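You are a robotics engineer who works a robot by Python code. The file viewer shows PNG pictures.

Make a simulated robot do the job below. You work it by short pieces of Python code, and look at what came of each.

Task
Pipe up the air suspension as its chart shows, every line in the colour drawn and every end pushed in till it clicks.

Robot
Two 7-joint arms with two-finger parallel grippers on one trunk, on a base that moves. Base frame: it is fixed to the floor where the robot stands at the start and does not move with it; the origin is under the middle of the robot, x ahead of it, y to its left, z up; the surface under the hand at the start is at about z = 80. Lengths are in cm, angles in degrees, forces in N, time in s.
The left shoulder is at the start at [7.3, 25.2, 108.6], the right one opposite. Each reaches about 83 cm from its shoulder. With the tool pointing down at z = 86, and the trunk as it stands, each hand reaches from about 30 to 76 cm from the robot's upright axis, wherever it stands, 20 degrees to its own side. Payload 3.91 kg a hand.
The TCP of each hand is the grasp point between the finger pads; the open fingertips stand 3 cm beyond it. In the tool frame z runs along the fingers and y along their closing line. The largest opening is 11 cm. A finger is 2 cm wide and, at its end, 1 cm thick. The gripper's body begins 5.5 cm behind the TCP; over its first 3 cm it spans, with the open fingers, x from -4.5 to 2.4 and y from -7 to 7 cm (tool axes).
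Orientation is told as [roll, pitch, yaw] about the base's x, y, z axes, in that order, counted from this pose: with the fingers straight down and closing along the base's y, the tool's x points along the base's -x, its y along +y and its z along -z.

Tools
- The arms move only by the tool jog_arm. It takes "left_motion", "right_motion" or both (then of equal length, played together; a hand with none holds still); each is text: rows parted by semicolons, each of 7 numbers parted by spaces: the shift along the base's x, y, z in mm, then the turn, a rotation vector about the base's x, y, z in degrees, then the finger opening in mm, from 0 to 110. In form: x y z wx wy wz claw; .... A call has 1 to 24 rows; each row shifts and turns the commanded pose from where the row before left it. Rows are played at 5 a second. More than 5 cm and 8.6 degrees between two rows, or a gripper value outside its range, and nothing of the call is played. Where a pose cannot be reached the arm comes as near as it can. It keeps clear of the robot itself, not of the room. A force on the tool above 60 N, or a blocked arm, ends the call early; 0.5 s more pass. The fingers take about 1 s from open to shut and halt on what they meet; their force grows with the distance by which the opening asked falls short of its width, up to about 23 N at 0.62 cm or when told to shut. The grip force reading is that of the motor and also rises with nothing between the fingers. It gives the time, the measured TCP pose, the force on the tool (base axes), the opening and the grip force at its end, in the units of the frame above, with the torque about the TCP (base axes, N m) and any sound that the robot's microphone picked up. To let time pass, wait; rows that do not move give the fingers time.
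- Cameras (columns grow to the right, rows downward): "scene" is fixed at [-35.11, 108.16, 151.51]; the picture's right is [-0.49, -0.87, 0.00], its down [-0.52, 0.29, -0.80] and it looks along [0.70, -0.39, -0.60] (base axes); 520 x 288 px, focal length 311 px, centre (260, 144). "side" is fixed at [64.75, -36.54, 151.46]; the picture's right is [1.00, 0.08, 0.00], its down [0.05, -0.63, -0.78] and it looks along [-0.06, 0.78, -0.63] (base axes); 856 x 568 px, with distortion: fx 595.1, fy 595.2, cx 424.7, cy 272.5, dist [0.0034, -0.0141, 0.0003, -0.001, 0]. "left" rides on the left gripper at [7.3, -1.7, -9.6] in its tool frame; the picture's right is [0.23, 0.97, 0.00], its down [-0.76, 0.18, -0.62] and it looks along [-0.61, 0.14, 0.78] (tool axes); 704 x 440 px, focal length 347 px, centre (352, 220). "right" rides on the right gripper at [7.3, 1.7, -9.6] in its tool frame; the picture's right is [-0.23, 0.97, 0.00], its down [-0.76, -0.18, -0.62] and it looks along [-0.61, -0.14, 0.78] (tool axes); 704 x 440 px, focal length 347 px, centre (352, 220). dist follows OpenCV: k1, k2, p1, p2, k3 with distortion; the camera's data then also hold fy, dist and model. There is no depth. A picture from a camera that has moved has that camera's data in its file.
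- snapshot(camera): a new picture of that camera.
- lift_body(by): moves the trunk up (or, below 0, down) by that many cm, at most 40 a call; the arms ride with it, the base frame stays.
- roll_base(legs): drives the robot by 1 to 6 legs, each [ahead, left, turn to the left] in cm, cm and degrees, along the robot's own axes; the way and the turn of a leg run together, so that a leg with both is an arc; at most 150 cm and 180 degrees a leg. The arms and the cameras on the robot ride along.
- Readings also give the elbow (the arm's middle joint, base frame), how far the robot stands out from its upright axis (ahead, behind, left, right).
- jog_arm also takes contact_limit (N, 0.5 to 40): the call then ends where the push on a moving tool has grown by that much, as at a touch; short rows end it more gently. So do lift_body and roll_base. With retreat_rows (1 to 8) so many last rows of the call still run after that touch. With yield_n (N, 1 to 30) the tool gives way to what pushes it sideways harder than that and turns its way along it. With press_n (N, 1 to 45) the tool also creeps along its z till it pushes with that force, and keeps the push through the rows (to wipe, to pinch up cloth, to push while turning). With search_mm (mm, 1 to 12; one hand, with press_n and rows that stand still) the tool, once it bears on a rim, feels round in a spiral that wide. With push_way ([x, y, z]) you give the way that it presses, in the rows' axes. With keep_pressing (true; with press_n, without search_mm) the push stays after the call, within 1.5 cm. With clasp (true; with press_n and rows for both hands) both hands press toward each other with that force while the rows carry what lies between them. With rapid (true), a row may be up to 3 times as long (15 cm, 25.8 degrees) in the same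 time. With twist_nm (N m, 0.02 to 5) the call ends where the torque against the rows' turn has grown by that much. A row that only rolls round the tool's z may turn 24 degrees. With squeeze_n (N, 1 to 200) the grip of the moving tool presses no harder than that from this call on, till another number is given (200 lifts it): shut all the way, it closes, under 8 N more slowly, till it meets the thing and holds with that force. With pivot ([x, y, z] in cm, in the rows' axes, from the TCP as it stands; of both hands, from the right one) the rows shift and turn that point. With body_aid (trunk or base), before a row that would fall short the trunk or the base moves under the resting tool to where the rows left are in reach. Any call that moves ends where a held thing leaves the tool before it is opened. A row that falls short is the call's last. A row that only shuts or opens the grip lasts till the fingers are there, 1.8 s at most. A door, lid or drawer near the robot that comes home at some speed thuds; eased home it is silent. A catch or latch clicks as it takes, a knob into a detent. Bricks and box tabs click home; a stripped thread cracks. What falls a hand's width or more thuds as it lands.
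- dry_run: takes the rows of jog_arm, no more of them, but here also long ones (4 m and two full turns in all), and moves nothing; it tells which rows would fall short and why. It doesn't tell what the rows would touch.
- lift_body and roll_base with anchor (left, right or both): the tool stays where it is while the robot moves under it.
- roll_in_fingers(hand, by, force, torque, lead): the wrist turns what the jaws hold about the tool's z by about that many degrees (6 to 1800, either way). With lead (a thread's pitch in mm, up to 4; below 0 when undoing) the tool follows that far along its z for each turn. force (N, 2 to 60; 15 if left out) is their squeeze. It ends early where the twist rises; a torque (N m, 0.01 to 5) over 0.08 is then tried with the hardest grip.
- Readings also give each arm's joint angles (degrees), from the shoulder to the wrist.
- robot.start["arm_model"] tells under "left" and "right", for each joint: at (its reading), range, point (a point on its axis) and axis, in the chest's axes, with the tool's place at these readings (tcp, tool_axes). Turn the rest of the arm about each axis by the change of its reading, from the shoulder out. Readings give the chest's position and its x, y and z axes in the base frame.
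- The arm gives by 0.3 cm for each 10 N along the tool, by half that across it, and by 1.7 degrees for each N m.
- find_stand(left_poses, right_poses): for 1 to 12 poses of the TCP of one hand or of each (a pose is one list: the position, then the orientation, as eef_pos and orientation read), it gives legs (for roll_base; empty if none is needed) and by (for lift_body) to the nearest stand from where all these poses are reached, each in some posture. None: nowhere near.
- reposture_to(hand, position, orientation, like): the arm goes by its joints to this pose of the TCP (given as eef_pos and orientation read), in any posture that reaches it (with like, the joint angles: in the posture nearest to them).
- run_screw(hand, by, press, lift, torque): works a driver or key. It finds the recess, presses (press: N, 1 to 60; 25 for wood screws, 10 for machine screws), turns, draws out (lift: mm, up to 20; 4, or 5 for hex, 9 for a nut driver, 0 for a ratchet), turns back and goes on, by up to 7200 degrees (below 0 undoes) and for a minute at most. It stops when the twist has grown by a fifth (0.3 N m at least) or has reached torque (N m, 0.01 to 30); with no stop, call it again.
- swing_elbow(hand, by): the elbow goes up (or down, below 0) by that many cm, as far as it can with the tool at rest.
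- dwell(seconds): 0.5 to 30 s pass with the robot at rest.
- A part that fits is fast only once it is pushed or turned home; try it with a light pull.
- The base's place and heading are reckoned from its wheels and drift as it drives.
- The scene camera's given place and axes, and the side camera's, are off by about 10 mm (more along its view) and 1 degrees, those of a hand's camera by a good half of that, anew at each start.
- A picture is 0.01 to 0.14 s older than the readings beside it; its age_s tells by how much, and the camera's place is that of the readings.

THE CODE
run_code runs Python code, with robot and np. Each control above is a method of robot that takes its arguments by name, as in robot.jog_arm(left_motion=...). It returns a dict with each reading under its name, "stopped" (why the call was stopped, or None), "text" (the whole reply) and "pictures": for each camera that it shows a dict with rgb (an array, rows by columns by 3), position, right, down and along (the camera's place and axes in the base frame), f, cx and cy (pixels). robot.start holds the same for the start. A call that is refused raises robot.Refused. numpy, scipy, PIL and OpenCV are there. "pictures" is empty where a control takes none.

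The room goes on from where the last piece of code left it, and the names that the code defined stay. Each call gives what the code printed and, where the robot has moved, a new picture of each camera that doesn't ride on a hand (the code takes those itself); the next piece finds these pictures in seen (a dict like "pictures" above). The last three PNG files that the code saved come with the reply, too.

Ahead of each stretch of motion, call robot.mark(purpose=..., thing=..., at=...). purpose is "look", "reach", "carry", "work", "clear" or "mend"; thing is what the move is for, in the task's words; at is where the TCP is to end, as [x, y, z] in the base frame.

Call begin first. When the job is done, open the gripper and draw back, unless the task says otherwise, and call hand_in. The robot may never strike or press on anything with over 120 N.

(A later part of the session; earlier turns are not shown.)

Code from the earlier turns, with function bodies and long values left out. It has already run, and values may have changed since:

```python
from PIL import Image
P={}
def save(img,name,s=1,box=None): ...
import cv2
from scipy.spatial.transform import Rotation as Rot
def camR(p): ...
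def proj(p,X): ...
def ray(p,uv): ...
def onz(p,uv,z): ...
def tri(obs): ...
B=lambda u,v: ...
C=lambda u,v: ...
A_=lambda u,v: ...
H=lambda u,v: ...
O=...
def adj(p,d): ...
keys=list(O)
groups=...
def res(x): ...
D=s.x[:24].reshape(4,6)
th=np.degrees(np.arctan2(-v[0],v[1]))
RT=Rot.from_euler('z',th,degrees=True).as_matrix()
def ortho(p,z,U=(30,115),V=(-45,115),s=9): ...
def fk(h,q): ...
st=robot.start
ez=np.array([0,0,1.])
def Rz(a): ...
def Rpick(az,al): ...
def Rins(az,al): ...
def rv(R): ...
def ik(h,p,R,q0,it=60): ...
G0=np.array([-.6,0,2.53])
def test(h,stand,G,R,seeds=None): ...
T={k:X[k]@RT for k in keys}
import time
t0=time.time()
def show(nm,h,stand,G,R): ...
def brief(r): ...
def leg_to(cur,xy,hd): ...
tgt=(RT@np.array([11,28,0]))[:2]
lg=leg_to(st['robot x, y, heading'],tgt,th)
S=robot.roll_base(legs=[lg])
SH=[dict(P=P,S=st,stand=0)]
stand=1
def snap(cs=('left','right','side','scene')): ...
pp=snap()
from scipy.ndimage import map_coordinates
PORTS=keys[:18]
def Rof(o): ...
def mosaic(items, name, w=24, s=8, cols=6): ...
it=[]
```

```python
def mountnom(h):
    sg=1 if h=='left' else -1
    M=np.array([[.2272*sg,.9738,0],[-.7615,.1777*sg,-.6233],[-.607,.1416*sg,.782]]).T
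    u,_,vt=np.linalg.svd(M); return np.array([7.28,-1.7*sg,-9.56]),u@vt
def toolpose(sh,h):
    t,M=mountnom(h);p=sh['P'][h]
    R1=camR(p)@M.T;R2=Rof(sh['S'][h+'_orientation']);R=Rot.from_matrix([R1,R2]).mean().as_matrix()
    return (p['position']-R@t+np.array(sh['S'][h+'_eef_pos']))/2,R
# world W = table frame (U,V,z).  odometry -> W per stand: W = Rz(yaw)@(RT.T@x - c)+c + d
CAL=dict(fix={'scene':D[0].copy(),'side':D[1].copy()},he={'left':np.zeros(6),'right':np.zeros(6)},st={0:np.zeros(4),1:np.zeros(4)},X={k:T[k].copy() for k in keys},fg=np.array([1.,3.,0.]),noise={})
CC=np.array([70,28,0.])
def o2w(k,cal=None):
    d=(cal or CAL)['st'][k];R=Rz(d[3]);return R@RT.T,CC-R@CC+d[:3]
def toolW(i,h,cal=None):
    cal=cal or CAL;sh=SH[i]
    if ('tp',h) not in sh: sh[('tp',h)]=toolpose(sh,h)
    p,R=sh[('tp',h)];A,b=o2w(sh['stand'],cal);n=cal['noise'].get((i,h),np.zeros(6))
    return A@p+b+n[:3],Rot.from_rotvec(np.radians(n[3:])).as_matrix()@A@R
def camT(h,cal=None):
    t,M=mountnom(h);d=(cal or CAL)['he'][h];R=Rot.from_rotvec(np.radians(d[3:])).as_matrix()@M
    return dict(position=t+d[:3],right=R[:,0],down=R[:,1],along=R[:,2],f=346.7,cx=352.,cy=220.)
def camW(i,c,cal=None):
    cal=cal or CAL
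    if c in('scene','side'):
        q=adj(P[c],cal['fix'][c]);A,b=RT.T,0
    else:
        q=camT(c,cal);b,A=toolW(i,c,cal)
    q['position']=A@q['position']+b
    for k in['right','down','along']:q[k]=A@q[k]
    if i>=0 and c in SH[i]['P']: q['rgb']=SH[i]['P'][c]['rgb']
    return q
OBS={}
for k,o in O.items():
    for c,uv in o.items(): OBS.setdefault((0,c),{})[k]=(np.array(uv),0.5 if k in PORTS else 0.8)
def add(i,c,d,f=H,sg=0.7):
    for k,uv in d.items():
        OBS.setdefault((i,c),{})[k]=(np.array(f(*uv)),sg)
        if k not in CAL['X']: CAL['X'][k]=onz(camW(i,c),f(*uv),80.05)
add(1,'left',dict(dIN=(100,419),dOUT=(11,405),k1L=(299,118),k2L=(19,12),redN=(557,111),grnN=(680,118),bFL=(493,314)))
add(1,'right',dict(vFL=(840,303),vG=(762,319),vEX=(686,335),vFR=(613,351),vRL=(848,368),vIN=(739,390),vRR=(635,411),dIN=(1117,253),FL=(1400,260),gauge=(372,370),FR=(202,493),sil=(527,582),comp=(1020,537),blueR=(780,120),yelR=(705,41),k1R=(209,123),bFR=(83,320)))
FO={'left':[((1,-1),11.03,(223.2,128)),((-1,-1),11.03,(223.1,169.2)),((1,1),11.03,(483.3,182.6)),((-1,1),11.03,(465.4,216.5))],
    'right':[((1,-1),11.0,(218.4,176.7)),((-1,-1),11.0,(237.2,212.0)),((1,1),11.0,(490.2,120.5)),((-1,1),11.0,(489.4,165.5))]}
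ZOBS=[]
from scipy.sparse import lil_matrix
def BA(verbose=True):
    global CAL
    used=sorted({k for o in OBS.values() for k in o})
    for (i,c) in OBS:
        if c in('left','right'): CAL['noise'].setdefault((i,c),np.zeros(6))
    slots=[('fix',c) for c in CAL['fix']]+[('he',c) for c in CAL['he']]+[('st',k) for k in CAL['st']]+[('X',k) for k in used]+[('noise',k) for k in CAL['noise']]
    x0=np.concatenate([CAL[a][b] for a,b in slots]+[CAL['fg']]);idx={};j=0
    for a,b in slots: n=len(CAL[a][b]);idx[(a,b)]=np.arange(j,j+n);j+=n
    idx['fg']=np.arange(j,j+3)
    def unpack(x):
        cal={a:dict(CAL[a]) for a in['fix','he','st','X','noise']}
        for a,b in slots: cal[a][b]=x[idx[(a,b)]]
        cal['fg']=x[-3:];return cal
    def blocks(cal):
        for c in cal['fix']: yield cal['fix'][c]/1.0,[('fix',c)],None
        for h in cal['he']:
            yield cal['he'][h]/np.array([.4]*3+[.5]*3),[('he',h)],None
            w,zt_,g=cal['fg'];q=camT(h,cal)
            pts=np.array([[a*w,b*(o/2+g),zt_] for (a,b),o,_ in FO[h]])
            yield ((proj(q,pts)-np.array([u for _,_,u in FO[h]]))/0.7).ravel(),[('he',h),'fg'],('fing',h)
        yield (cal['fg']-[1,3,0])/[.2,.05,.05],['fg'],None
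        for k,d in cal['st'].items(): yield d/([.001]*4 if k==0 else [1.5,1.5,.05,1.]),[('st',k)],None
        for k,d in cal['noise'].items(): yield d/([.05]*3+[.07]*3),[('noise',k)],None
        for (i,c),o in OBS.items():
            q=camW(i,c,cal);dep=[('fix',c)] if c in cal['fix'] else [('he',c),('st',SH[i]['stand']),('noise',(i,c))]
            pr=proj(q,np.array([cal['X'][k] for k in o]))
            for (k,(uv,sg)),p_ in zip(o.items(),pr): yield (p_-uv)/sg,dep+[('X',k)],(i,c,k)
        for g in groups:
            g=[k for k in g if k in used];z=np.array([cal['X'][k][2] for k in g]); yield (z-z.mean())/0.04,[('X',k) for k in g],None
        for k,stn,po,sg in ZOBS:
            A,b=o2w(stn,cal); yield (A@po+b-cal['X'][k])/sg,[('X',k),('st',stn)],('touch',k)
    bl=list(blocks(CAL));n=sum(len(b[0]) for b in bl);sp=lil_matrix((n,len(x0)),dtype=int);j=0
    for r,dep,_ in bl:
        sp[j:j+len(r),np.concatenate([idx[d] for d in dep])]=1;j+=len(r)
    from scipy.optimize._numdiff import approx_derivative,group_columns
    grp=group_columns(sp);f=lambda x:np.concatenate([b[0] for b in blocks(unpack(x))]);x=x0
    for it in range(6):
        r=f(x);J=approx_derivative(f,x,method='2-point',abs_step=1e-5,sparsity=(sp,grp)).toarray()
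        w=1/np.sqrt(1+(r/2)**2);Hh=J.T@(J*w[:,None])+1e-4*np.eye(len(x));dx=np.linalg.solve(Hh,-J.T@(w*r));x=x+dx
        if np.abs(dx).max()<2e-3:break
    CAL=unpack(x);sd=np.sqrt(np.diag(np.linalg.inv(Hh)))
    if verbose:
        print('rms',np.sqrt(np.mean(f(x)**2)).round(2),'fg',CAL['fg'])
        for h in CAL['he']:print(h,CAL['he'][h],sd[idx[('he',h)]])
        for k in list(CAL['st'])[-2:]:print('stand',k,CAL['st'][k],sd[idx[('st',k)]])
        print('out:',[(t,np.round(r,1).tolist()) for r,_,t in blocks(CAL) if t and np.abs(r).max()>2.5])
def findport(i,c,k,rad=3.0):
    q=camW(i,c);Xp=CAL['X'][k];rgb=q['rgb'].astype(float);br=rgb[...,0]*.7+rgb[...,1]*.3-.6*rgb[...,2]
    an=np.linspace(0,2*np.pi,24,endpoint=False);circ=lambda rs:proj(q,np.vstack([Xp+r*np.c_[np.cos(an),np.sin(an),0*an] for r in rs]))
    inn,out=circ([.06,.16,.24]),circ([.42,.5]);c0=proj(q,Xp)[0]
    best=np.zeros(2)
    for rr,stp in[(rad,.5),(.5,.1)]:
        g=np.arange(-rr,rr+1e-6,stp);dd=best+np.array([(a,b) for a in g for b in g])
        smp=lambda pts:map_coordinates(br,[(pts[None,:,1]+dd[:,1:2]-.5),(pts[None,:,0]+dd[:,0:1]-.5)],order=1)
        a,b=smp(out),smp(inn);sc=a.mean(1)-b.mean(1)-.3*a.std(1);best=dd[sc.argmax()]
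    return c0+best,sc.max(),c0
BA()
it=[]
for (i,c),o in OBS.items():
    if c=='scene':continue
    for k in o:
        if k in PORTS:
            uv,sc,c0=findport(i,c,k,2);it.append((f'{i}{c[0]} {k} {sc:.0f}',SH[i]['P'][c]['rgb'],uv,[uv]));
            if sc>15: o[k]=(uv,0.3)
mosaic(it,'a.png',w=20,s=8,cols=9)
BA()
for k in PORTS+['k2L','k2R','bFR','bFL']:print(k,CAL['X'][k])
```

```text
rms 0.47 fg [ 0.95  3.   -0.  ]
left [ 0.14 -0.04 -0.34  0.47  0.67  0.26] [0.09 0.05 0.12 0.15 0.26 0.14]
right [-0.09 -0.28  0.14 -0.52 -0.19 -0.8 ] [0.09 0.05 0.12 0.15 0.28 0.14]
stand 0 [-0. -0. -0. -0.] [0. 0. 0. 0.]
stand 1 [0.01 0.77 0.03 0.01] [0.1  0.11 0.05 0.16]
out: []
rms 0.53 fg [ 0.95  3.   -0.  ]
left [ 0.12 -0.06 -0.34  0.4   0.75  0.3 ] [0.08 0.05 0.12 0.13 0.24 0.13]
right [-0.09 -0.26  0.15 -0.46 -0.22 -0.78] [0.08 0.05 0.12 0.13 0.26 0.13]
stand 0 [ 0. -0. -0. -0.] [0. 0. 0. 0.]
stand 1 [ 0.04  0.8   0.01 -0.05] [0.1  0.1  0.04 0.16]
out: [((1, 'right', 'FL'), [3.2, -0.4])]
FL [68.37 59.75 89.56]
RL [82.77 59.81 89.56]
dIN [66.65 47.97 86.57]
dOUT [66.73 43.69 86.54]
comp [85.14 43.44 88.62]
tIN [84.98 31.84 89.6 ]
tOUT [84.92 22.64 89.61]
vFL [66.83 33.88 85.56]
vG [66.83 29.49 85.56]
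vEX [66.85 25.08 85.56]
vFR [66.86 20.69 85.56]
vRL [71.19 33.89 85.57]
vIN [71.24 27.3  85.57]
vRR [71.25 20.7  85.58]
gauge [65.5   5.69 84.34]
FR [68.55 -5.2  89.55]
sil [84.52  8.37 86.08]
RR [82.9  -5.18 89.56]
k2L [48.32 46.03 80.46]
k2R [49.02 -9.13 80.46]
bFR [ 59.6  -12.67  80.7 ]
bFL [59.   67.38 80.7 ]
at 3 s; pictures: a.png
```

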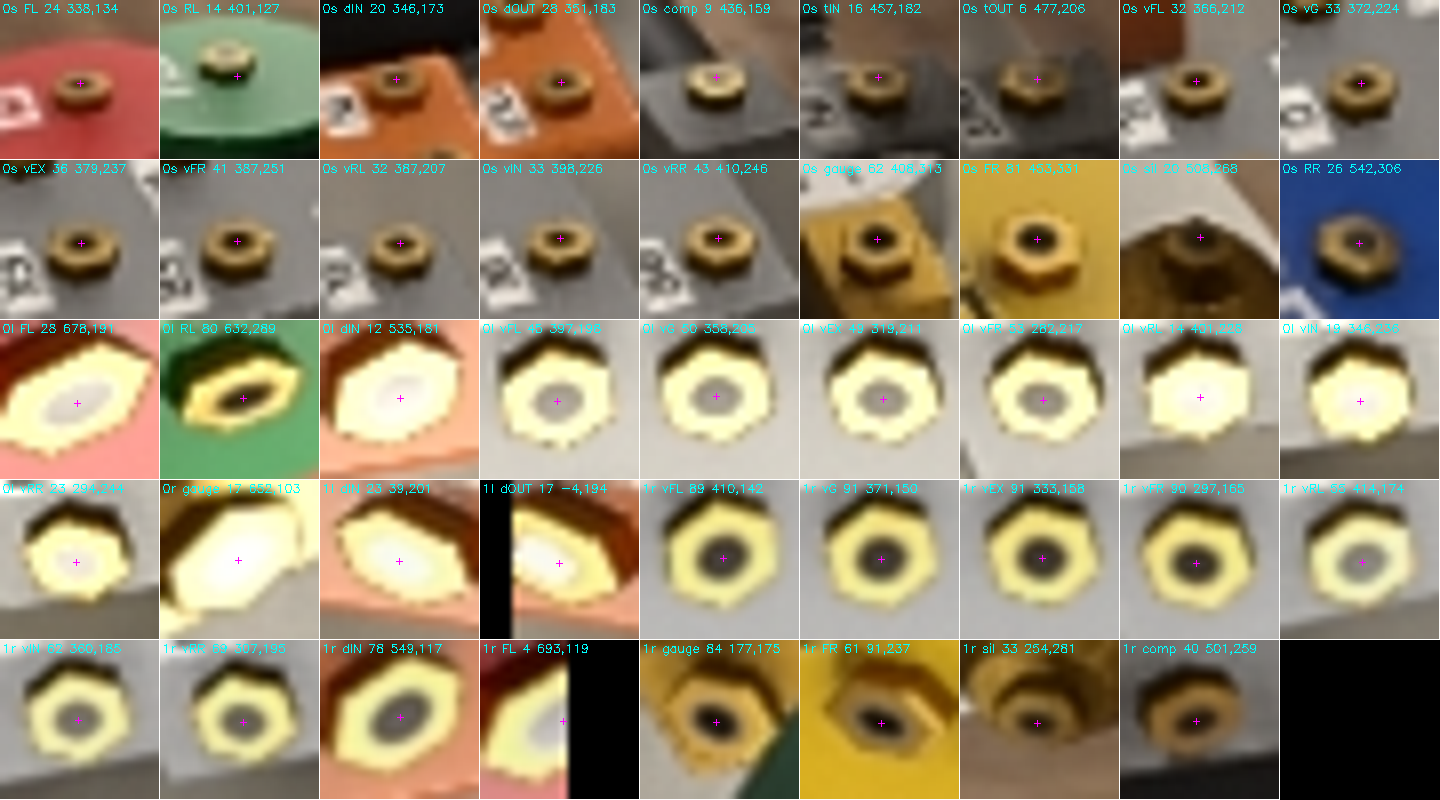

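```python
OBS[(1,'right')].pop('FL');OBS[(1,'left')].pop('dOUT')
cs,cc=camW(0,'side'),camW(0,'scene')
for a,b in [((597,284.5),(271.5,75)),((702,102),(254.5,10)),((450,127.5),(172.5,132))]: print(tri([(cs,a),(cc,b)]))
from scipy.spatial.transform import Slerp
from scipy.interpolate import CubicSpline
def cur(h):
    A,b=o2w(stand); return A@np.array(S[h+'_eef_pos'])+b,A@Rof(S[h+'_orientation']),OPEN[h]
OPEN={'left':110,'right':110}
def bez(Pn,s):
    Pn=[np.array(p,float) for p in Pn]
    while len(Pn)>1: Pn=[a*(1-s)+b*s for a,b in zip(Pn[:-1],Pn[1:])]
    return Pn[0]
def bezR(Rn,s):
    while len(Rn)>1: Rn=[Rot.from_rotvec(s*rv(b@a.T)).as_matrix()@a for a,b in zip(Rn[:-1],Rn[1:])]
    return Rn[0]
def curve(h,ctrl,start=None):
    # ctrl: control poses (p,R,open) of a Bezier path that begins at the present pose
    c=[start or cur(h)]+list(ctrl)
    return lambda s:(bez([x[0] for x in c],s),bezR([x[1] for x in c],s),float(bez([x[2] for x in c],s)))
def sample(cv,mm=4.2,dg=8.0,nmin=2):
    ss=np.linspace(0,1,101);cost=np.zeros(100)
    for h,f in cv.items():
        ps=[f(s) for s in ss]
        cost=np.maximum(cost,[max(np.linalg.norm(b[0]-a[0])/mm,np.degrees(np.linalg.norm(rv(b[1]@a[1].T)))/dg,1e-6) for a,b in zip(ps[:-1],ps[1:])])
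    cum=np.r_[0,np.cumsum(cost)];n=max(nmin,int(np.ceil(cum[-1]+0.9)))
    w=np.ones(n)
    if n>2:w[0]=w[-1]=.55
    t=np.r_[0,np.cumsum(w)]/w.sum()*cum[-1]
    return {h:[f(s) for s in np.interp(t,cum,ss)] for h,f in cv.items()}
def rows(ps):
    A,_=o2w(stand);out=[]
    for a,b in zip(ps[:-1],ps[1:]):
        out.append(' '.join(f'{x:.2f}' for x in np.r_[A.T@(b[0]-a[0])*10,np.degrees(A.T@rv(b[1]@a[1].T)),b[2]]))
    return out
def odo(p):
    A,b=o2w(stand);return [round(float(x),1) for x in A.T@(np.array(p)-b)]
BOX=[('table',41.3,106,-36,90,80.0),('board',59.2,90,-12.7,67.4,80.7),('dryer',63.5,69,41,50.7,86.6),('valve',64,73,18.5,36,85.6),('gauge',62.5,68.5,4.3,12.5,84.4),('tank',81.5,88.5,17,37.5,89.6),('comp',82,88.5,41,54,88.7),('sil',82.7,86.3,6.6,10.2,86.1)]
CYL=[(k,*CAL['X'][k][:2],4.6,89.6) for k in['FL','RL','FR','RR']]
def handpts(h,o):
    sg=1 if h=='left' else -1;y=o/20
    F=[[x,s_*(y+t),z] for x in(-1,1) for s_ in(-1,1) for t,z in[(0,3),(1,3),(1.8,0),(2,-3)]]
    Bd=[[x,yy,z] for x in(-4.5,-1,2.4) for yy in np.linspace(-7,7,9) for z in(-5.5,-8.5)]
    t,M=mountnom(h);Cm=[t+M@np.array([a,b,c]) for a in(-2.3,0,2.3) for b in(-2.3,0,2.3) for c in(.3,-2.6)]
    Wr=[[r*np.cos(a),r*np.sin(a),z] for a in np.linspace(0,6.28,12,endpoint=False) for r,z in[(4.5,-12),(7,-17),(7,-21)]]
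    return dict(fing=np.array(F),body=np.array(Bd),cam=np.array(Cm),wrist=np.array(Wr))
def clear(h,ps):
    out={}
    for j,(p,R,o) in enumerate(ps):
        for part,pt in handpts(h,max(o,13)).items():
            W=p+pt@R.T;ds=[]
            for n,u0,u1,v0,v1,z in BOX:
                d=np.c_[np.maximum(u0-W[:,0],W[:,0]-u1),np.maximum(v0-W[:,1],W[:,1]-v1),W[:,2]-z];ds.append((np.min(np.linalg.norm(np.maximum(d,0),axis=1)+np.minimum(d.max(1),0)),n))
            for n,u,v_,r,z in CYL:
                d=np.c_[np.hypot(W[:,0]-u,W[:,1]-v_)-r,W[:,2]-z];ds.append((np.min(np.linalg.norm(np.maximum(d,0),axis=1)+np.minimum(d.max(1),0)),n))
            d=np.c_[np.maximum(-4-W[:,1],W[:,1]-58),CHU(W[:,2])-W[:,0]];ds.append((np.min(np.linalg.norm(np.maximum(d,0),axis=1)+np.minimum(d.max(1),0)),'chart'))
            m=min(ds)
            if part not in out or m[0]<out[part][0]:out[part]=(round(float(m[0]),1),m[1],j)
    return out
CHU=lambda z:93.5+np.maximum(z-90,0)*0.3
def dry(pl):
    for h,ps in pl.items():print(h,len(ps)-1,'rows',clear(h,ps))
    n=len(next(iter(pl.values())))-1
    if n>24:
        ii=np.unique(np.linspace(0,n,25).round().astype(int));pl={h:[ps[i] for i in ii] for h,ps in pl.items()}
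    r=robot.dry_run(**{h+'_motion':'; '.join(rows(ps)) for h,ps in pl.items()});print(r['text']);return r
def pickpose(tip,az,al=40,up=0.,back=2.75,op=24,gap=0.12):
    # fingertip corner 'gap' over the bench, contact patch 'back' behind the plug's tip
    R=Rpick(az,al);d=Rz(az)[:,0];Ac=np.array([tip[0],tip[1],ZT+gap+up])-(back-0.1)*d
    return Ac-R@np.array([-.95,0,3]),R,op
ZT=79.95
hR=pickpose(CAL['X']['k2R'],-90,up=4)
pL=pickpose(CAL['X']['k2L'],90,up=4)
sbL=(np.array([48,52,101.]),Rpick(110,62),40)
cR=cur('right');cL=cur('left');print(cR[0],cL[0])
pl=sample({'right':curve('right',[(hR[0]+[2,3,16],hR[1],24),hR]),'left':curve('left',[sbL])})
r=dry(pl);print({k:v for k,v in r.items() if k!='text'})
```

```text
[91.89 -2.94 91.57]
[101.94  -3.03 119.29]
[91.94 57.52 90.82]
[ 54.55  28.74 110.76] [ 45.38  77.18 106.86]
right 16 rows {'fing': (4.0, 'table', 16), 'body': (6.8, 'table', 16), 'cam': (16.9, 'FR', 16), 'wrist': (11.0, 'table', 16)}
left 16 rows {'fing': (16.2, 'FL', 14), 'body': (17.9, 'FL', 14), 'cam': (28.6, 'FL', 16), 'wrist': (25.3, 'dryer', 16)}
right hand would fall short: row 12, 13, 14 (row 12: joint 6, 7 at its end (1 is at the shoulder); short by 1.8 cm and 4.0 degrees; another posture of the arm reaches the last pose; with body_aid the robot looks for a place from which the rows are in reach)
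{'stopped': None, 'right hand would fall short': 'row 12, 13, 14 (row 12: joint 6, 7 at its end (1 is at the shoulder); short by 1.8 cm and 4.0 degrees; another posture of the arm reaches the last pose; with body_aid the robot looks for a place from which the rows are in reach)', 'pictures': {}}
at 3 s; pictures: scene, side
```

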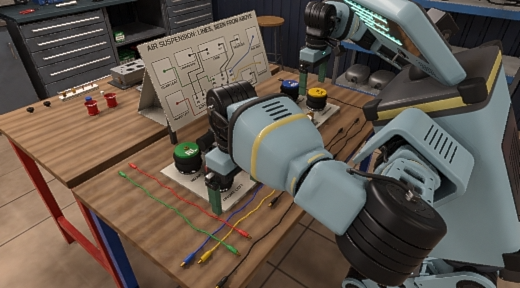

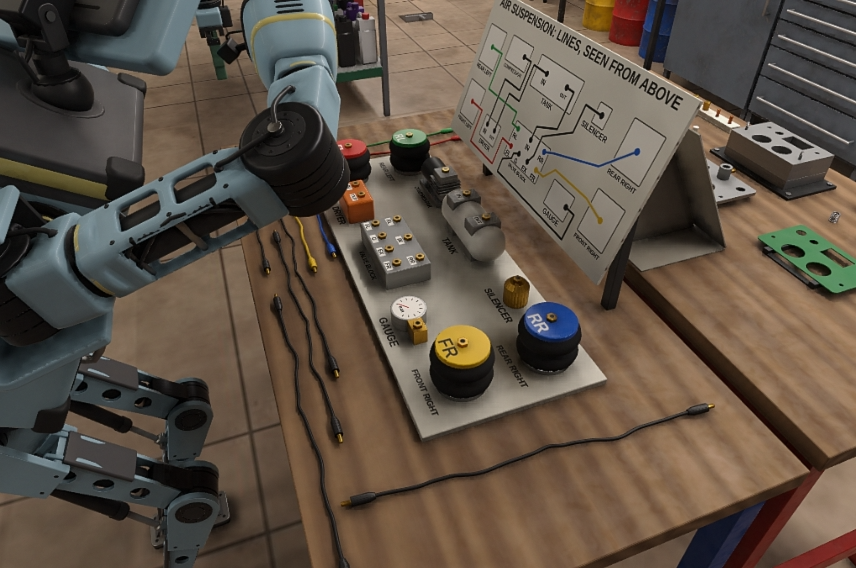

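```python
CHU=lambda z:91.5+np.maximum(z-91,0)*0.36
def chestW():
    A,b=o2w(stand);return A@np.array(S['chest position'])+b,A@np.array(S['chest axes']).T
def ikW(h,pose,q0,it=40):
    c,Rc=chestW();q,e,m,pts=ik(h,Rc.T@(pose[0]-c),Rc.T@pose[1],q0,it);return q,e,m,c+pts@Rc.T
def fkW(h,q):
    c,Rc=chestW();p,R,pts,_=fk(h,q);return c+Rc@p,Rc@R,c+pts@Rc.T
def inspose(k,az,al=40,up=0.,tipT=None):
    R=Rins(az,al);dT=np.array([np.sin(np.radians(al)),0,np.cos(np.radians(al))])
    if tipT is None: tipT=G0+2.75*dT
    return CAL['X'][k]+up*ez-R@tipT,R,0
for nm,ps in [('hover',hR),('tOUT0',inspose('tOUT',0)),('tOUT30',inspose('tOUT',30)),('tOUT60',inspose('tOUT',60)),('in',pickpose([46,25,80],90)),('near',pickpose([47,5,80],180)),('far',pickpose([90,5,80],0))]:
    for q0 in [[130,25,-80,100,-72,100,-120],[130,25,-80,100,100,-100,30]]:
        q,e,m,pts=ikW('right',ps,q0);print(nm,np.round(q),round(e,1),round(m),pts[3])
for nm,ps in [('hover',pL),('vIN0',inspose('vIN',0)),('vIN-30',inspose('vIN',-30))]:
    q,e,m,pts=ikW('left',ps,[110,30,-90,100,100,-90,10]);print(nm,np.round(q),round(e,1),round(m),pts[3])
qa=np.array(S['right_joint angles']);qb=ikW('right',hR,[130,25,-80,100,100,-100,30])[0]
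for s_ in np.linspace(0,1,9): p,R,pts=fkW('right',qa+(qb-qa)*s_);print(p,R[:,2])
```

```text
hover [ 144.   33. -137.  130.  -96.  102. -172.] 4.5 0 [ 45.72 -14.29 117.99]
hover [ 138.   38. -129.  130.   81. -110.   -2.] 0.0 5 [ 45.22 -16.45 114.79]
tOUT0 [ 126.   12. -100.   70. -119.   65. -112.] 0.0 35 [ 51.56  -1.48 111.27]
tOUT0 [115.  12. -80.  70.  48. -75.  60.] 0.0 35 [ 51.56  -1.48 105.66]
tOUT30 [ 124.   20.  -95.   71. -103.   50. -153.] 0.0 19 [ 50.7   -6.26 109.93]
tOUT30 [110.  19. -72.  71.  62. -63.  21.] 0.0 42 [ 50.53  -5.59 103.59]
tOUT60 [ 112.   17.  -70.   54.  -89.   63. -172.] 19.3 0 [ 50.92  -4.47 104.44]
tOUT60 [109.  15. -63.  54.  85. -66. -29.] 0.0 38 [ 50.86  -3.91 103.22]
in [  85.   55.  -79.  134. -102.   42.  -21.] 0.0 10 [ 36.05 -23.08  96.33]
in [ 69.  51. -61. 134.  77. -53. 156.] 0.0 10 [ 33.51 -21.9   91.47]
near [ 115.   39. -105.   91.  -56.  104. -129.] 0.0 11 [ 45.84 -16.26 104.86]
near [ 114.   39. -103.   91.  123. -105.   51.] 0.0 10 [ 45.72 -16.35 104.43]
far [ 157.   -0. -147.   89. -164.    6. -172.] 52.4 0 [ 46.94   4.03 126.02]
far [ 107.   33.  -91.   75.   36.  -47. -115.] 0.0 56 [ 47.06 -13.23 101.42]
hover [ 137.    4. -123.  113.  105. -104.   12.] 0.0 11 [ 51.52  52.43 116.35]
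vIN0 [116.  14. -91.  99.  45. -86.  88.] 0.0 29 [ 51.99  57.75 105.63]
vIN-30 [107.  25. -81. 104.  48. -70.  52.] 0.0 40 [ 49.89  63.86 101.62]
[ 54.63  28.83 110.72] [ 0.  0. -1.]
[ 49.59  34.54 108.85] [-0.29  0.36 -0.89]
[ 47.16  39.08 110.38] [-0.44  0.68 -0.59]
[ 50.25  41.56 112.12] [-0.28  0.92 -0.27]
[ 57.84  40.19 110.  ] [ 0.13  0.98 -0.16]
[ 65.05  33.29 102.49] [ 0.55  0.76 -0.34]
[66.34 21.17 92.5 ] [ 0.69  0.28 -0.67]
[59.78  6.98 85.8 ] [ 0.44 -0.3  -0.85]
[49.02 -4.79 86.73] [-0.   -0.77 -0.64]
at 3 s; pictures: none, as the robot has not moved
```

```python
AL=42
def oriO(R):
    A,_=o2w(stand);return [float(x) for x in Rot.from_matrix(A.T@R@np.diag([-1.,1,-1])).as_euler('xyz',degrees=True)]
def report(r):
    global S
    if 'left_eef_pos' in r:S=r
    std=['time','left_','right_','trunk travel','robot x','stands out','chest']
    print('t',r.get('time'),'stopped:',r['stopped'],[l for l in r['text'].split('\n') if not any(l.startswith(x) for x in std)])
    A,_=o2w(stand)
    for h in['left','right']:
        print(' ',h,cur(h)[0],'F',A@np.array(r[h+'_wrist_force']),'w',r[h+'_gripper_width'],'g',r[h+'_grasp_force'],'q',np.round(r[h+'_joint angles']).astype(int))
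def play(pl,**kw):
    n=len(next(iter(pl.values())))-1;k=int(np.ceil(n/24));cuts=np.linspace(0,n,k+1).round().astype(int)
    for a,b in zip(cuts[:-1],cuts[1:]):
        r=robot.jog_arm(**{h+'_motion':'; '.join(rows(ps[a:b+1])) for h,ps in pl.items()},**kw)
        for h,ps in pl.items():OPEN[h]=ps[b][2]
        report(r)
        if r['stopped']:break
    return r
hR=pickpose(CAL['X']['k2R'],-90,AL,up=4)
pre=(hR[0]+[1,3,12],Rpick(-90,55),110)
qb=ikW('right',pre,[130,25,-110,110,90,-100,10])[0];print(qb)
path=[fkW('right',qa+(qb-qa)*s_)[:2]+(110,) for s_ in np.linspace(0,1,21)];print(clear('right',path))
robot.mark(purpose='reach',thing='right end of the black line for tank OUT to valve block IN',at=odo(pickpose(CAL['X']['k2R'],-90,AL)[0]))
r=robot.reposture_to(hand='right',position=odo(pre[0]),orientation=oriO(pre[1]),like=[float(x) for x in qb]);report(r)
sbL=(np.array([48,54,99.]),Rpick(100,60),40)
pl=sample({'right':curve('right',[(hR[0]+[0,0,5],hR[1],24),hR]),'left':curve('left',[sbL])})
r=dry(pl)
pp=snap();save(pp['right']['rgb'],'r.png',2)
```

```text
[ 150.08   46.6  -111.19  129.79   98.09 -112.49  -13.55]
{'fing': (8.8, 'FR', 19), 'body': (15.5, 'FR', 20), 'cam': (20.0, 'FR', 17), 'wrist': (22.8, 'FR', 20)}
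t 9.7 stopped: None []
  left [ 45.6   77.19 106.88] F [ 0.68 -0.2   0.2 ] w 11.03 g 0.0 q [ 59 114 -14 115 116 -96  17]
  right [49.97 -1.87 98.74] F [-0.14  0.17 -0.4 ] w 11.0 g 0.0 q [ 150   46 -112  130   98 -112  -14]
right 12 rows {'fing': (4.0, 'table', 12), 'body': (7.1, 'table', 12), 'cam': (16.9, 'FR', 12), 'wrist': (11.5, 'table', 12)}
left 12 rows {'fing': (14.8, 'FL', 11), 'body': (16.4, 'FL', 10), 'cam': (26.6, 'FL', 12), 'wrist': (23.9, 'dryer', 12)}
every row is in reach
shot 2
at 10 s; pictures: scene, side, r.png
```

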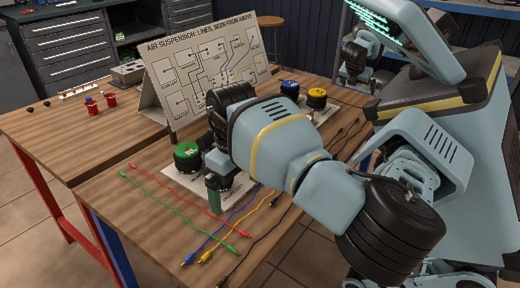

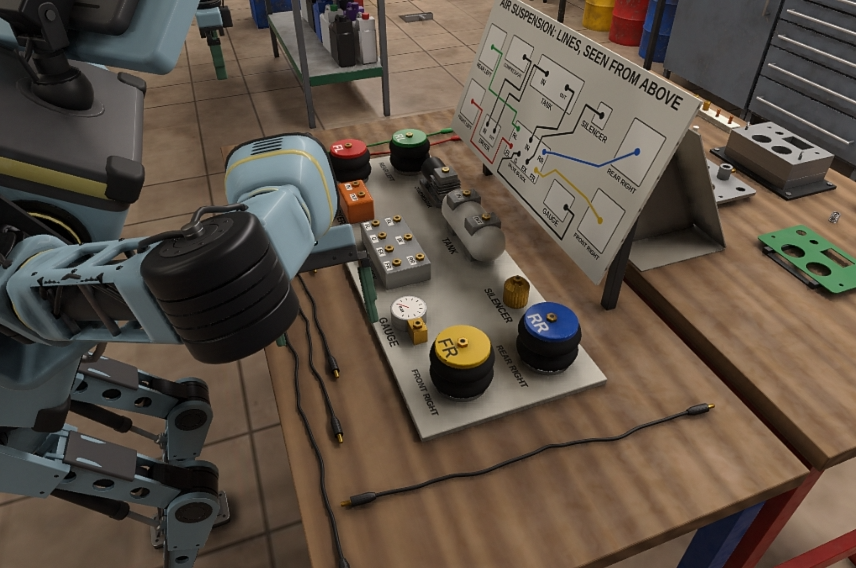

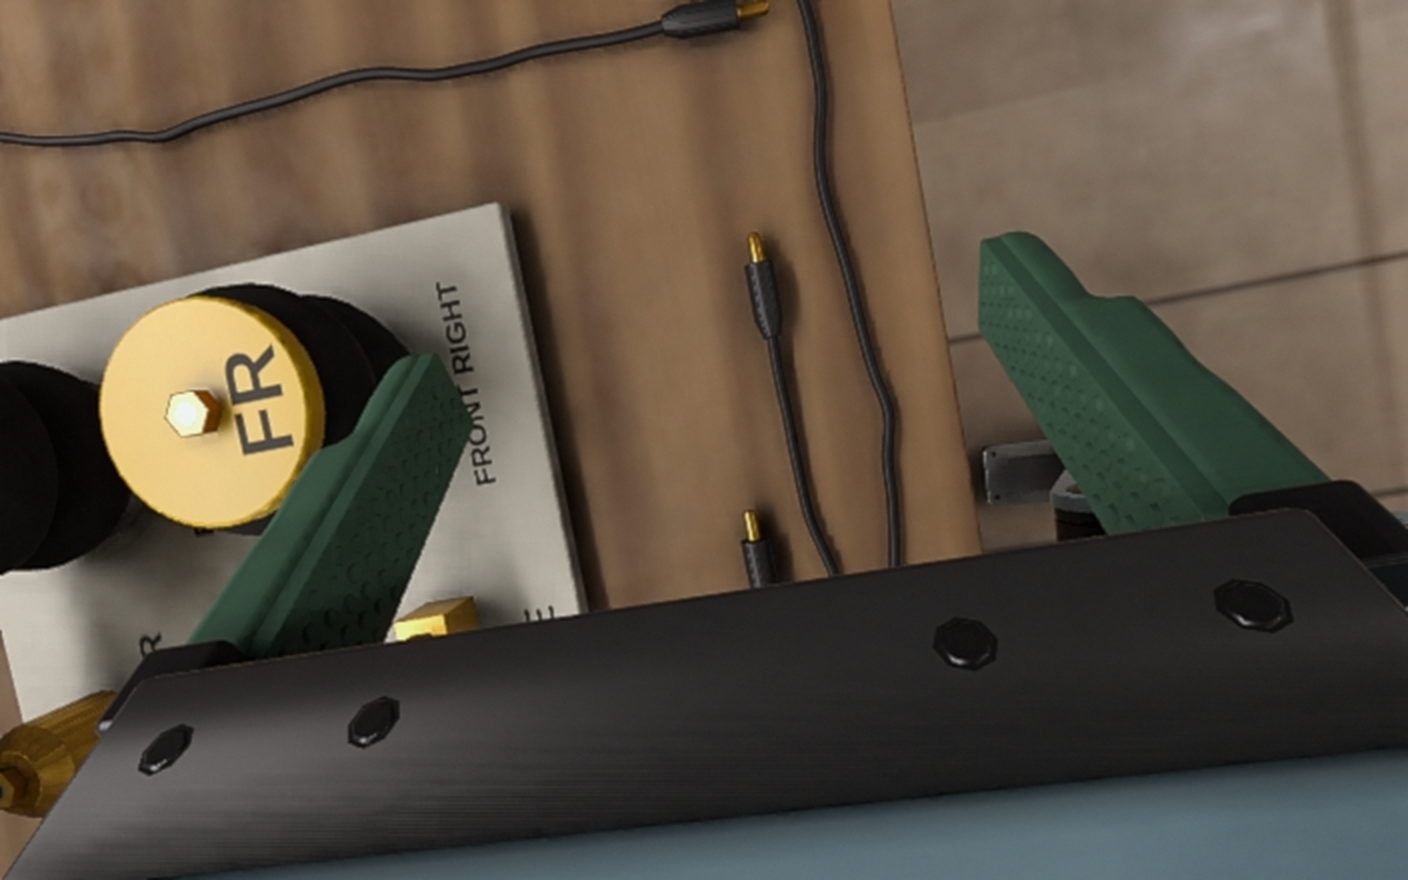

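```python
add(2,'right',dict(k2R=(753,233),k1R=(751,510),k5N=(770,5),bFR=(498,203),FR=(185,414)))
BA()
for k in ['k2R','k1R','k2L','vIN','tOUT']:print(k,CAL['X'][k])
q=camW(2,'right');tip=onz(q,H(753,233),80.55);rear=onz(q,H(769,338),80.55);d=tip-rear;az=np.degrees(np.arctan2(d[1],d[0]));print(tip,rear,az)
hR=pickpose(tip,az,AL,up=3)
pl=sample({'right':curve('right',[(hR[0]+[0,0,5],hR[1],24),hR]),'left':curve('left',[sbL])})
r=dry(pl)
if 'every row' in r['text']:
    play(pl);pp=snap();save(pp['right']['rgb'],'r.png',2);save(pp['left']['rgb'],'l.png',2)
```

```text
rms 0.48 fg [0.96 3.   0.02]
left [ 0.14 -0.06 -0.4   0.38  0.78  0.32] [0.08 0.05 0.12 0.13 0.2  0.12]
right [-0.1  -0.2   0.1  -0.34 -0.1  -0.58] [0.08 0.04 0.11 0.09 0.15 0.1 ]
stand 0 [ 0. -0.  0. -0.] [0. 0. 0. 0.]
stand 1 [ 0.2   0.88 -0.02  0.02] [0.08 0.08 0.04 0.14]
out: []
k2R [48.94 -9.16 80.46]
k1R [51.19  2.57 80.45]
k2L [48.38 46.06 80.46]
vIN [71.29 27.29 85.53]
tOUT [85.   22.59 89.55]
[48.92 -9.14 80.55] [49.05 -4.65 80.55] -91.56570752938403
right 12 rows {'fing': (3.0, 'table', 12), 'body': (6.1, 'table', 12), 'cam': (16.3, 'FR', 12), 'wrist': (10.5, 'table', 12)}
left 12 rows {'fing': (14.8, 'FL', 11), 'body': (16.3, 'FL', 10), 'cam': (26.6, 'FL', 12), 'wrist': (23.9, 'dryer', 12)}
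every row is in reach
t 12.5 stopped: None ["left joints allow a turn about the tool's z of: [170.0, -180.0]", "right joints allow a turn about the tool's z of: [170.0, -170.0]"]
  left [47.89 54.04 98.87] F [ 0.29 -0.57 -0.2 ] w 4.0 g 0.1 q [-11 144  50 130 114 -93  -5]
  right [49.1  -4.97 85.82] F [0.17 0.14 0.6 ] w 2.44 g 0.0 q [ 138   39 -131  129   81 -107   -1]
shot 3
at 12 s; pictures: scene, side, r.png, l.png
```

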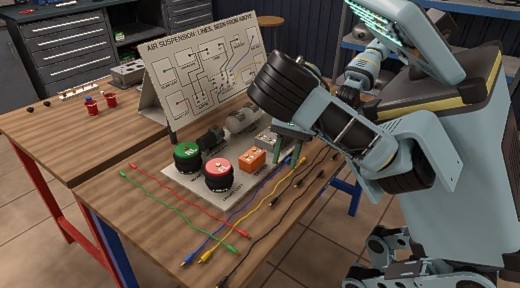

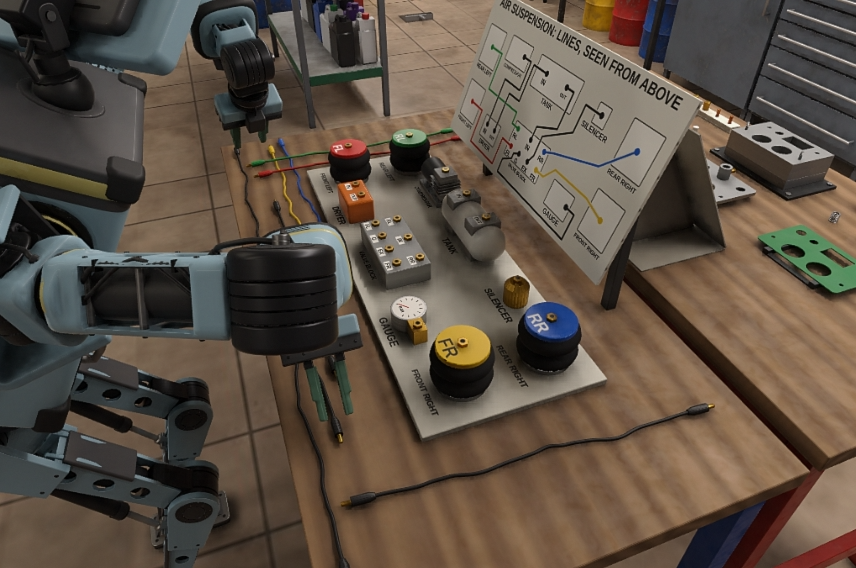

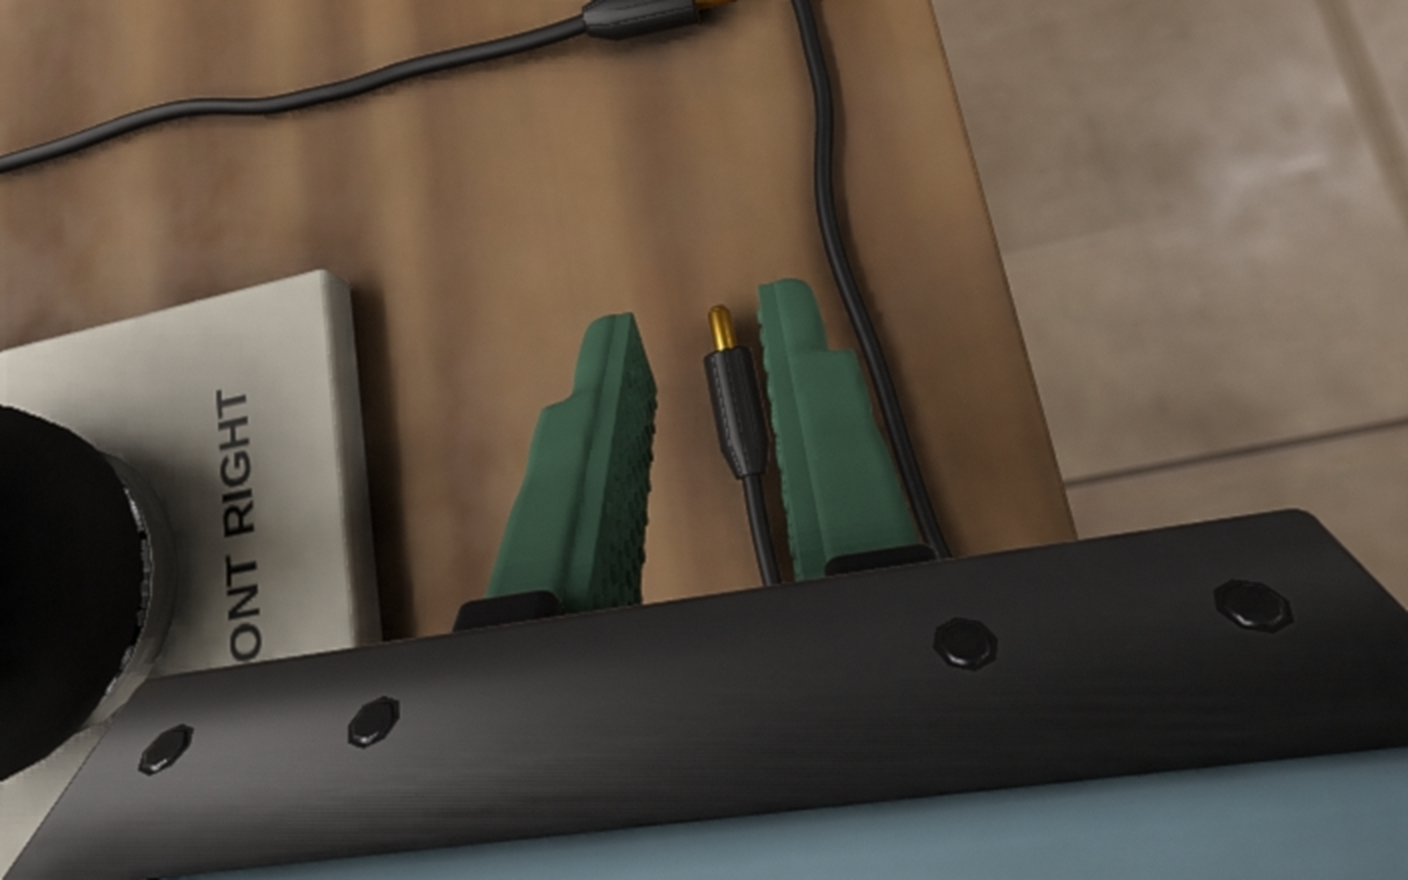

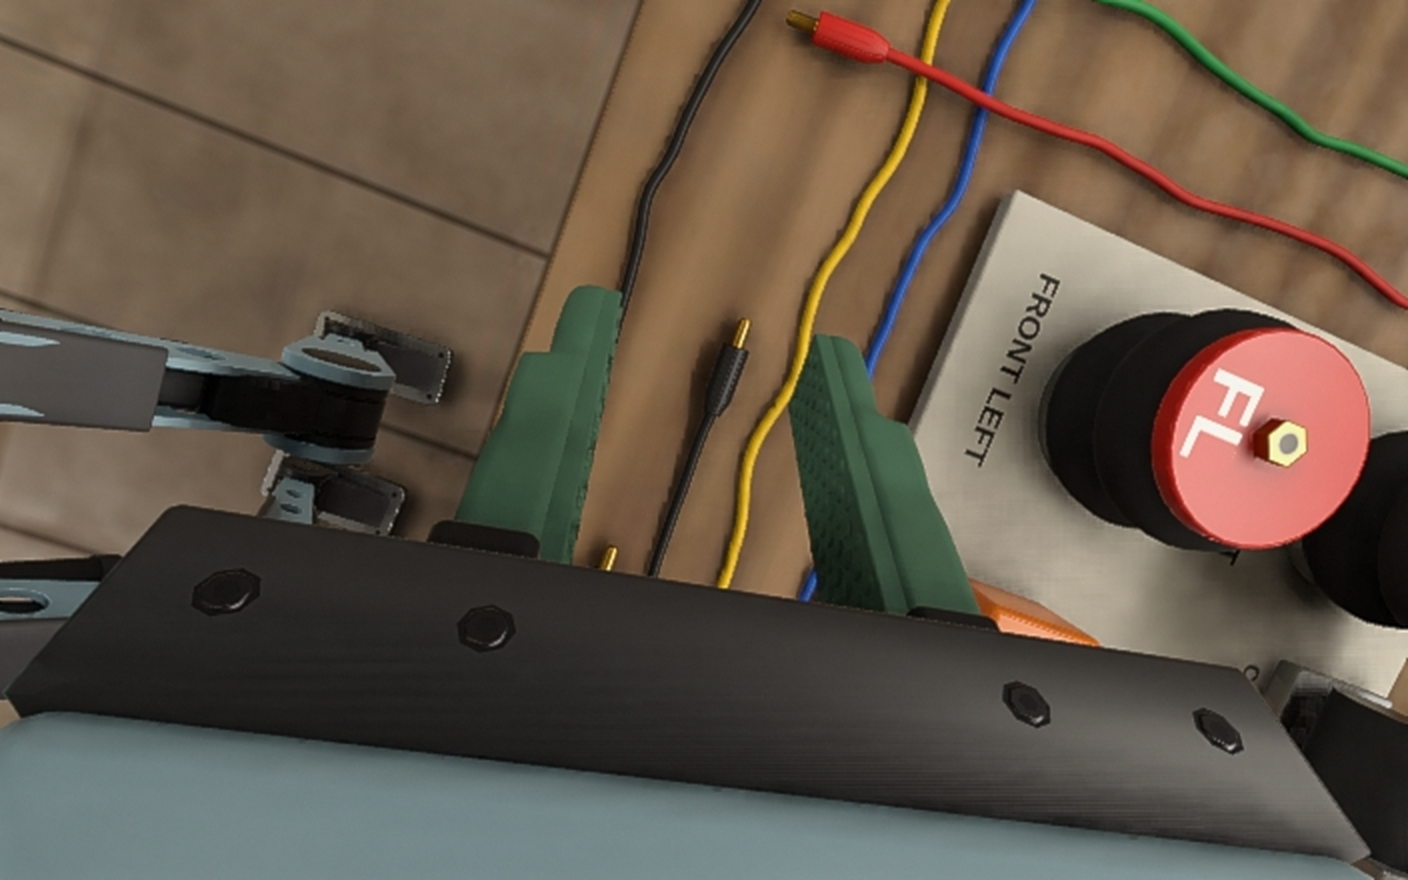

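```python
add(3,'right',dict(k2R=(718,305),bFR=(324,269)))
add(3,'left',dict(k1L=(744,319),k2L=(613,546),redN=(786,16),bFL=(1016,190),FL=(1287,443)))
OBS[(3,'left')]['FL']=(findport(3,'left','FL')[0],.3)
FO['right']+=[((1,-1),2.44,H(631,313)),((-1,-1),2.44,H(657,385)),((1,1),2.44,H(759,285))]
FO['left']+=[((1,-1),4.0,H(621,292)),((1,1),4.0,H(815,335)),((-1,1),4.0,H(789,409))]
BA()
for k in ['k2R','k1R','k2L','vIN','tOUT']:print(k,CAL['X'][k])
save(SH[3]['P']['right']['rgb'],'a.png',10,(320,140,400,250))
q=camW(3,'right')
for uv in [(718,305),(726,349),(706,357),(751,348),(721,447),(766,440),(750,477)]:print(uv,onz(q,H(*uv),80.5))
print(toolW(3,'right')[0],hR[0])
```

```text
rms 0.59 fg [0.97 2.99 0.09]
left [ 0.27 -0.11 -0.54  0.34  0.65  0.28] [0.05 0.03 0.07 0.1  0.14 0.11]
right [ 0.   -0.19 -0.07 -0.37 -0.2  -0.6 ] [0.05 0.03 0.07 0.08 0.13 0.08]
stand 0 [ 0. -0.  0. -0.] [0. 0. 0. 0.]
stand 1 [ 0.19  0.86 -0.03  0.05] [0.07 0.07 0.04 0.12]
out: [(('fing', 'right'), [-0.1, -0.6, 0.4, -0.3, 0.3, -0.1, -0.4, -2.0, 0.5, -0.3, -0.4, 3.0, -0.2, 1.0]), ((1, 'left', 'bFL'), [-0.4, 5.3])]
k2R [48.89 -9.14 80.65]
k1R [51.18  2.61 80.64]
k2L [48.34 46.07 80.65]
vIN [71.25 27.32 85.74]
tOUT [84.96 22.65 89.78]
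(718, 305) [48.88 -9.2  80.5 ]
(726, 349) [48.89 -7.99 80.5 ]
(706, 357) [49.44 -7.89 80.5 ]
(751, 348) [48.26 -7.87 80.5 ]
(721, 447) [49.47 -5.51 80.5 ]
(766, 440) [48.33 -5.46 80.5 ]
(750, 477) [48.9  -4.62 80.5 ]
[49.11 -5.01 85.79] [49.04 -4.9  85.78]
at 12 s; pictures: a.png
```

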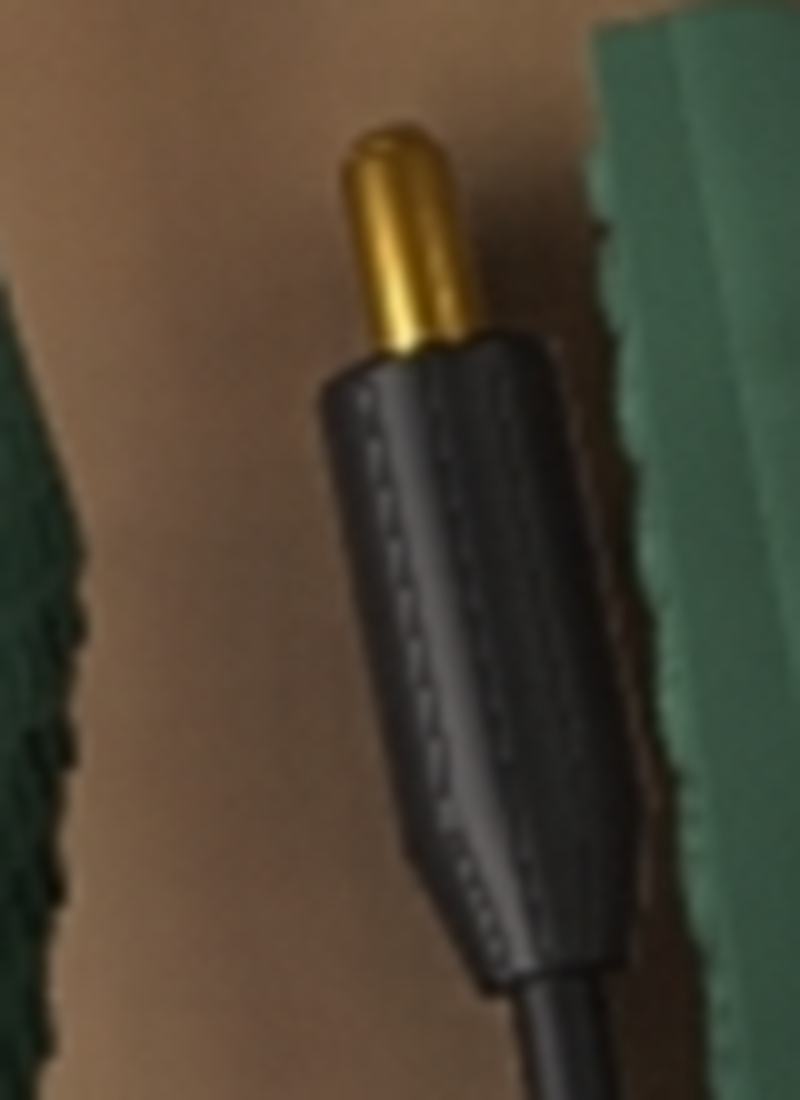

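```python
OBS[(1,'left')].pop('bFL');BA(False)
ZT=80.0
def plugW(i,c,tipuv,rearuv,z=None,f=H):
    q=camW(i,c);z=z or ZT+.6;tip=onz(q,f(*tipuv),z);rear=onz(q,f(*rearuv),z);d=tip-rear
    az=np.degrees(np.arctan2(d[1],d[0]));print('plug',tip,'len',np.linalg.norm(d).round(2),'az',round(az,1));return tip,az
tipR,azR=plugW(3,'right',(718,305),(752,477))
def shift(ps,d,o=None): return ps[0]+np.array(d,float),ps[1],ps[2] if o is None else o
def grab(h,tip,az,al=None,op=None,back=2.7):
    g=pickpose(tip,az,al or AL,op=op or OPEN[h],gap=.08,back=back)
    ps=sample({h:curve(h,[(g[0]+[0,0,1.],g[1],g[2]),g])},mm=1.3)[h]
    ps+=[g,shift(g,[0,0,0],0)]
    return play({h:ps})
grab('right',tipR,azR)
pp=snap();save(pp['right']['rgb'],'r.png',2)
```

```text
plug [48.87 -9.15 80.6 ] len 4.56 az -89.6
t 14.1 stopped: None ["right joints allow a turn about the tool's z of: [170.0, -170.0]"]
  left [47.83 54.06 98.84] F [0.02 0.76 0.7 ] w 4.0 g 0.0 q [-11 144  50 130 114 -93  -5]
  right [48.83 -4.89 82.79] F [ 0.65  0.69 -0.6 ] w 1.17 g 23.6 q [ 134   38 -133  128   76 -105    0]
shot 4
at 14 s; pictures: scene, side, r.png
```

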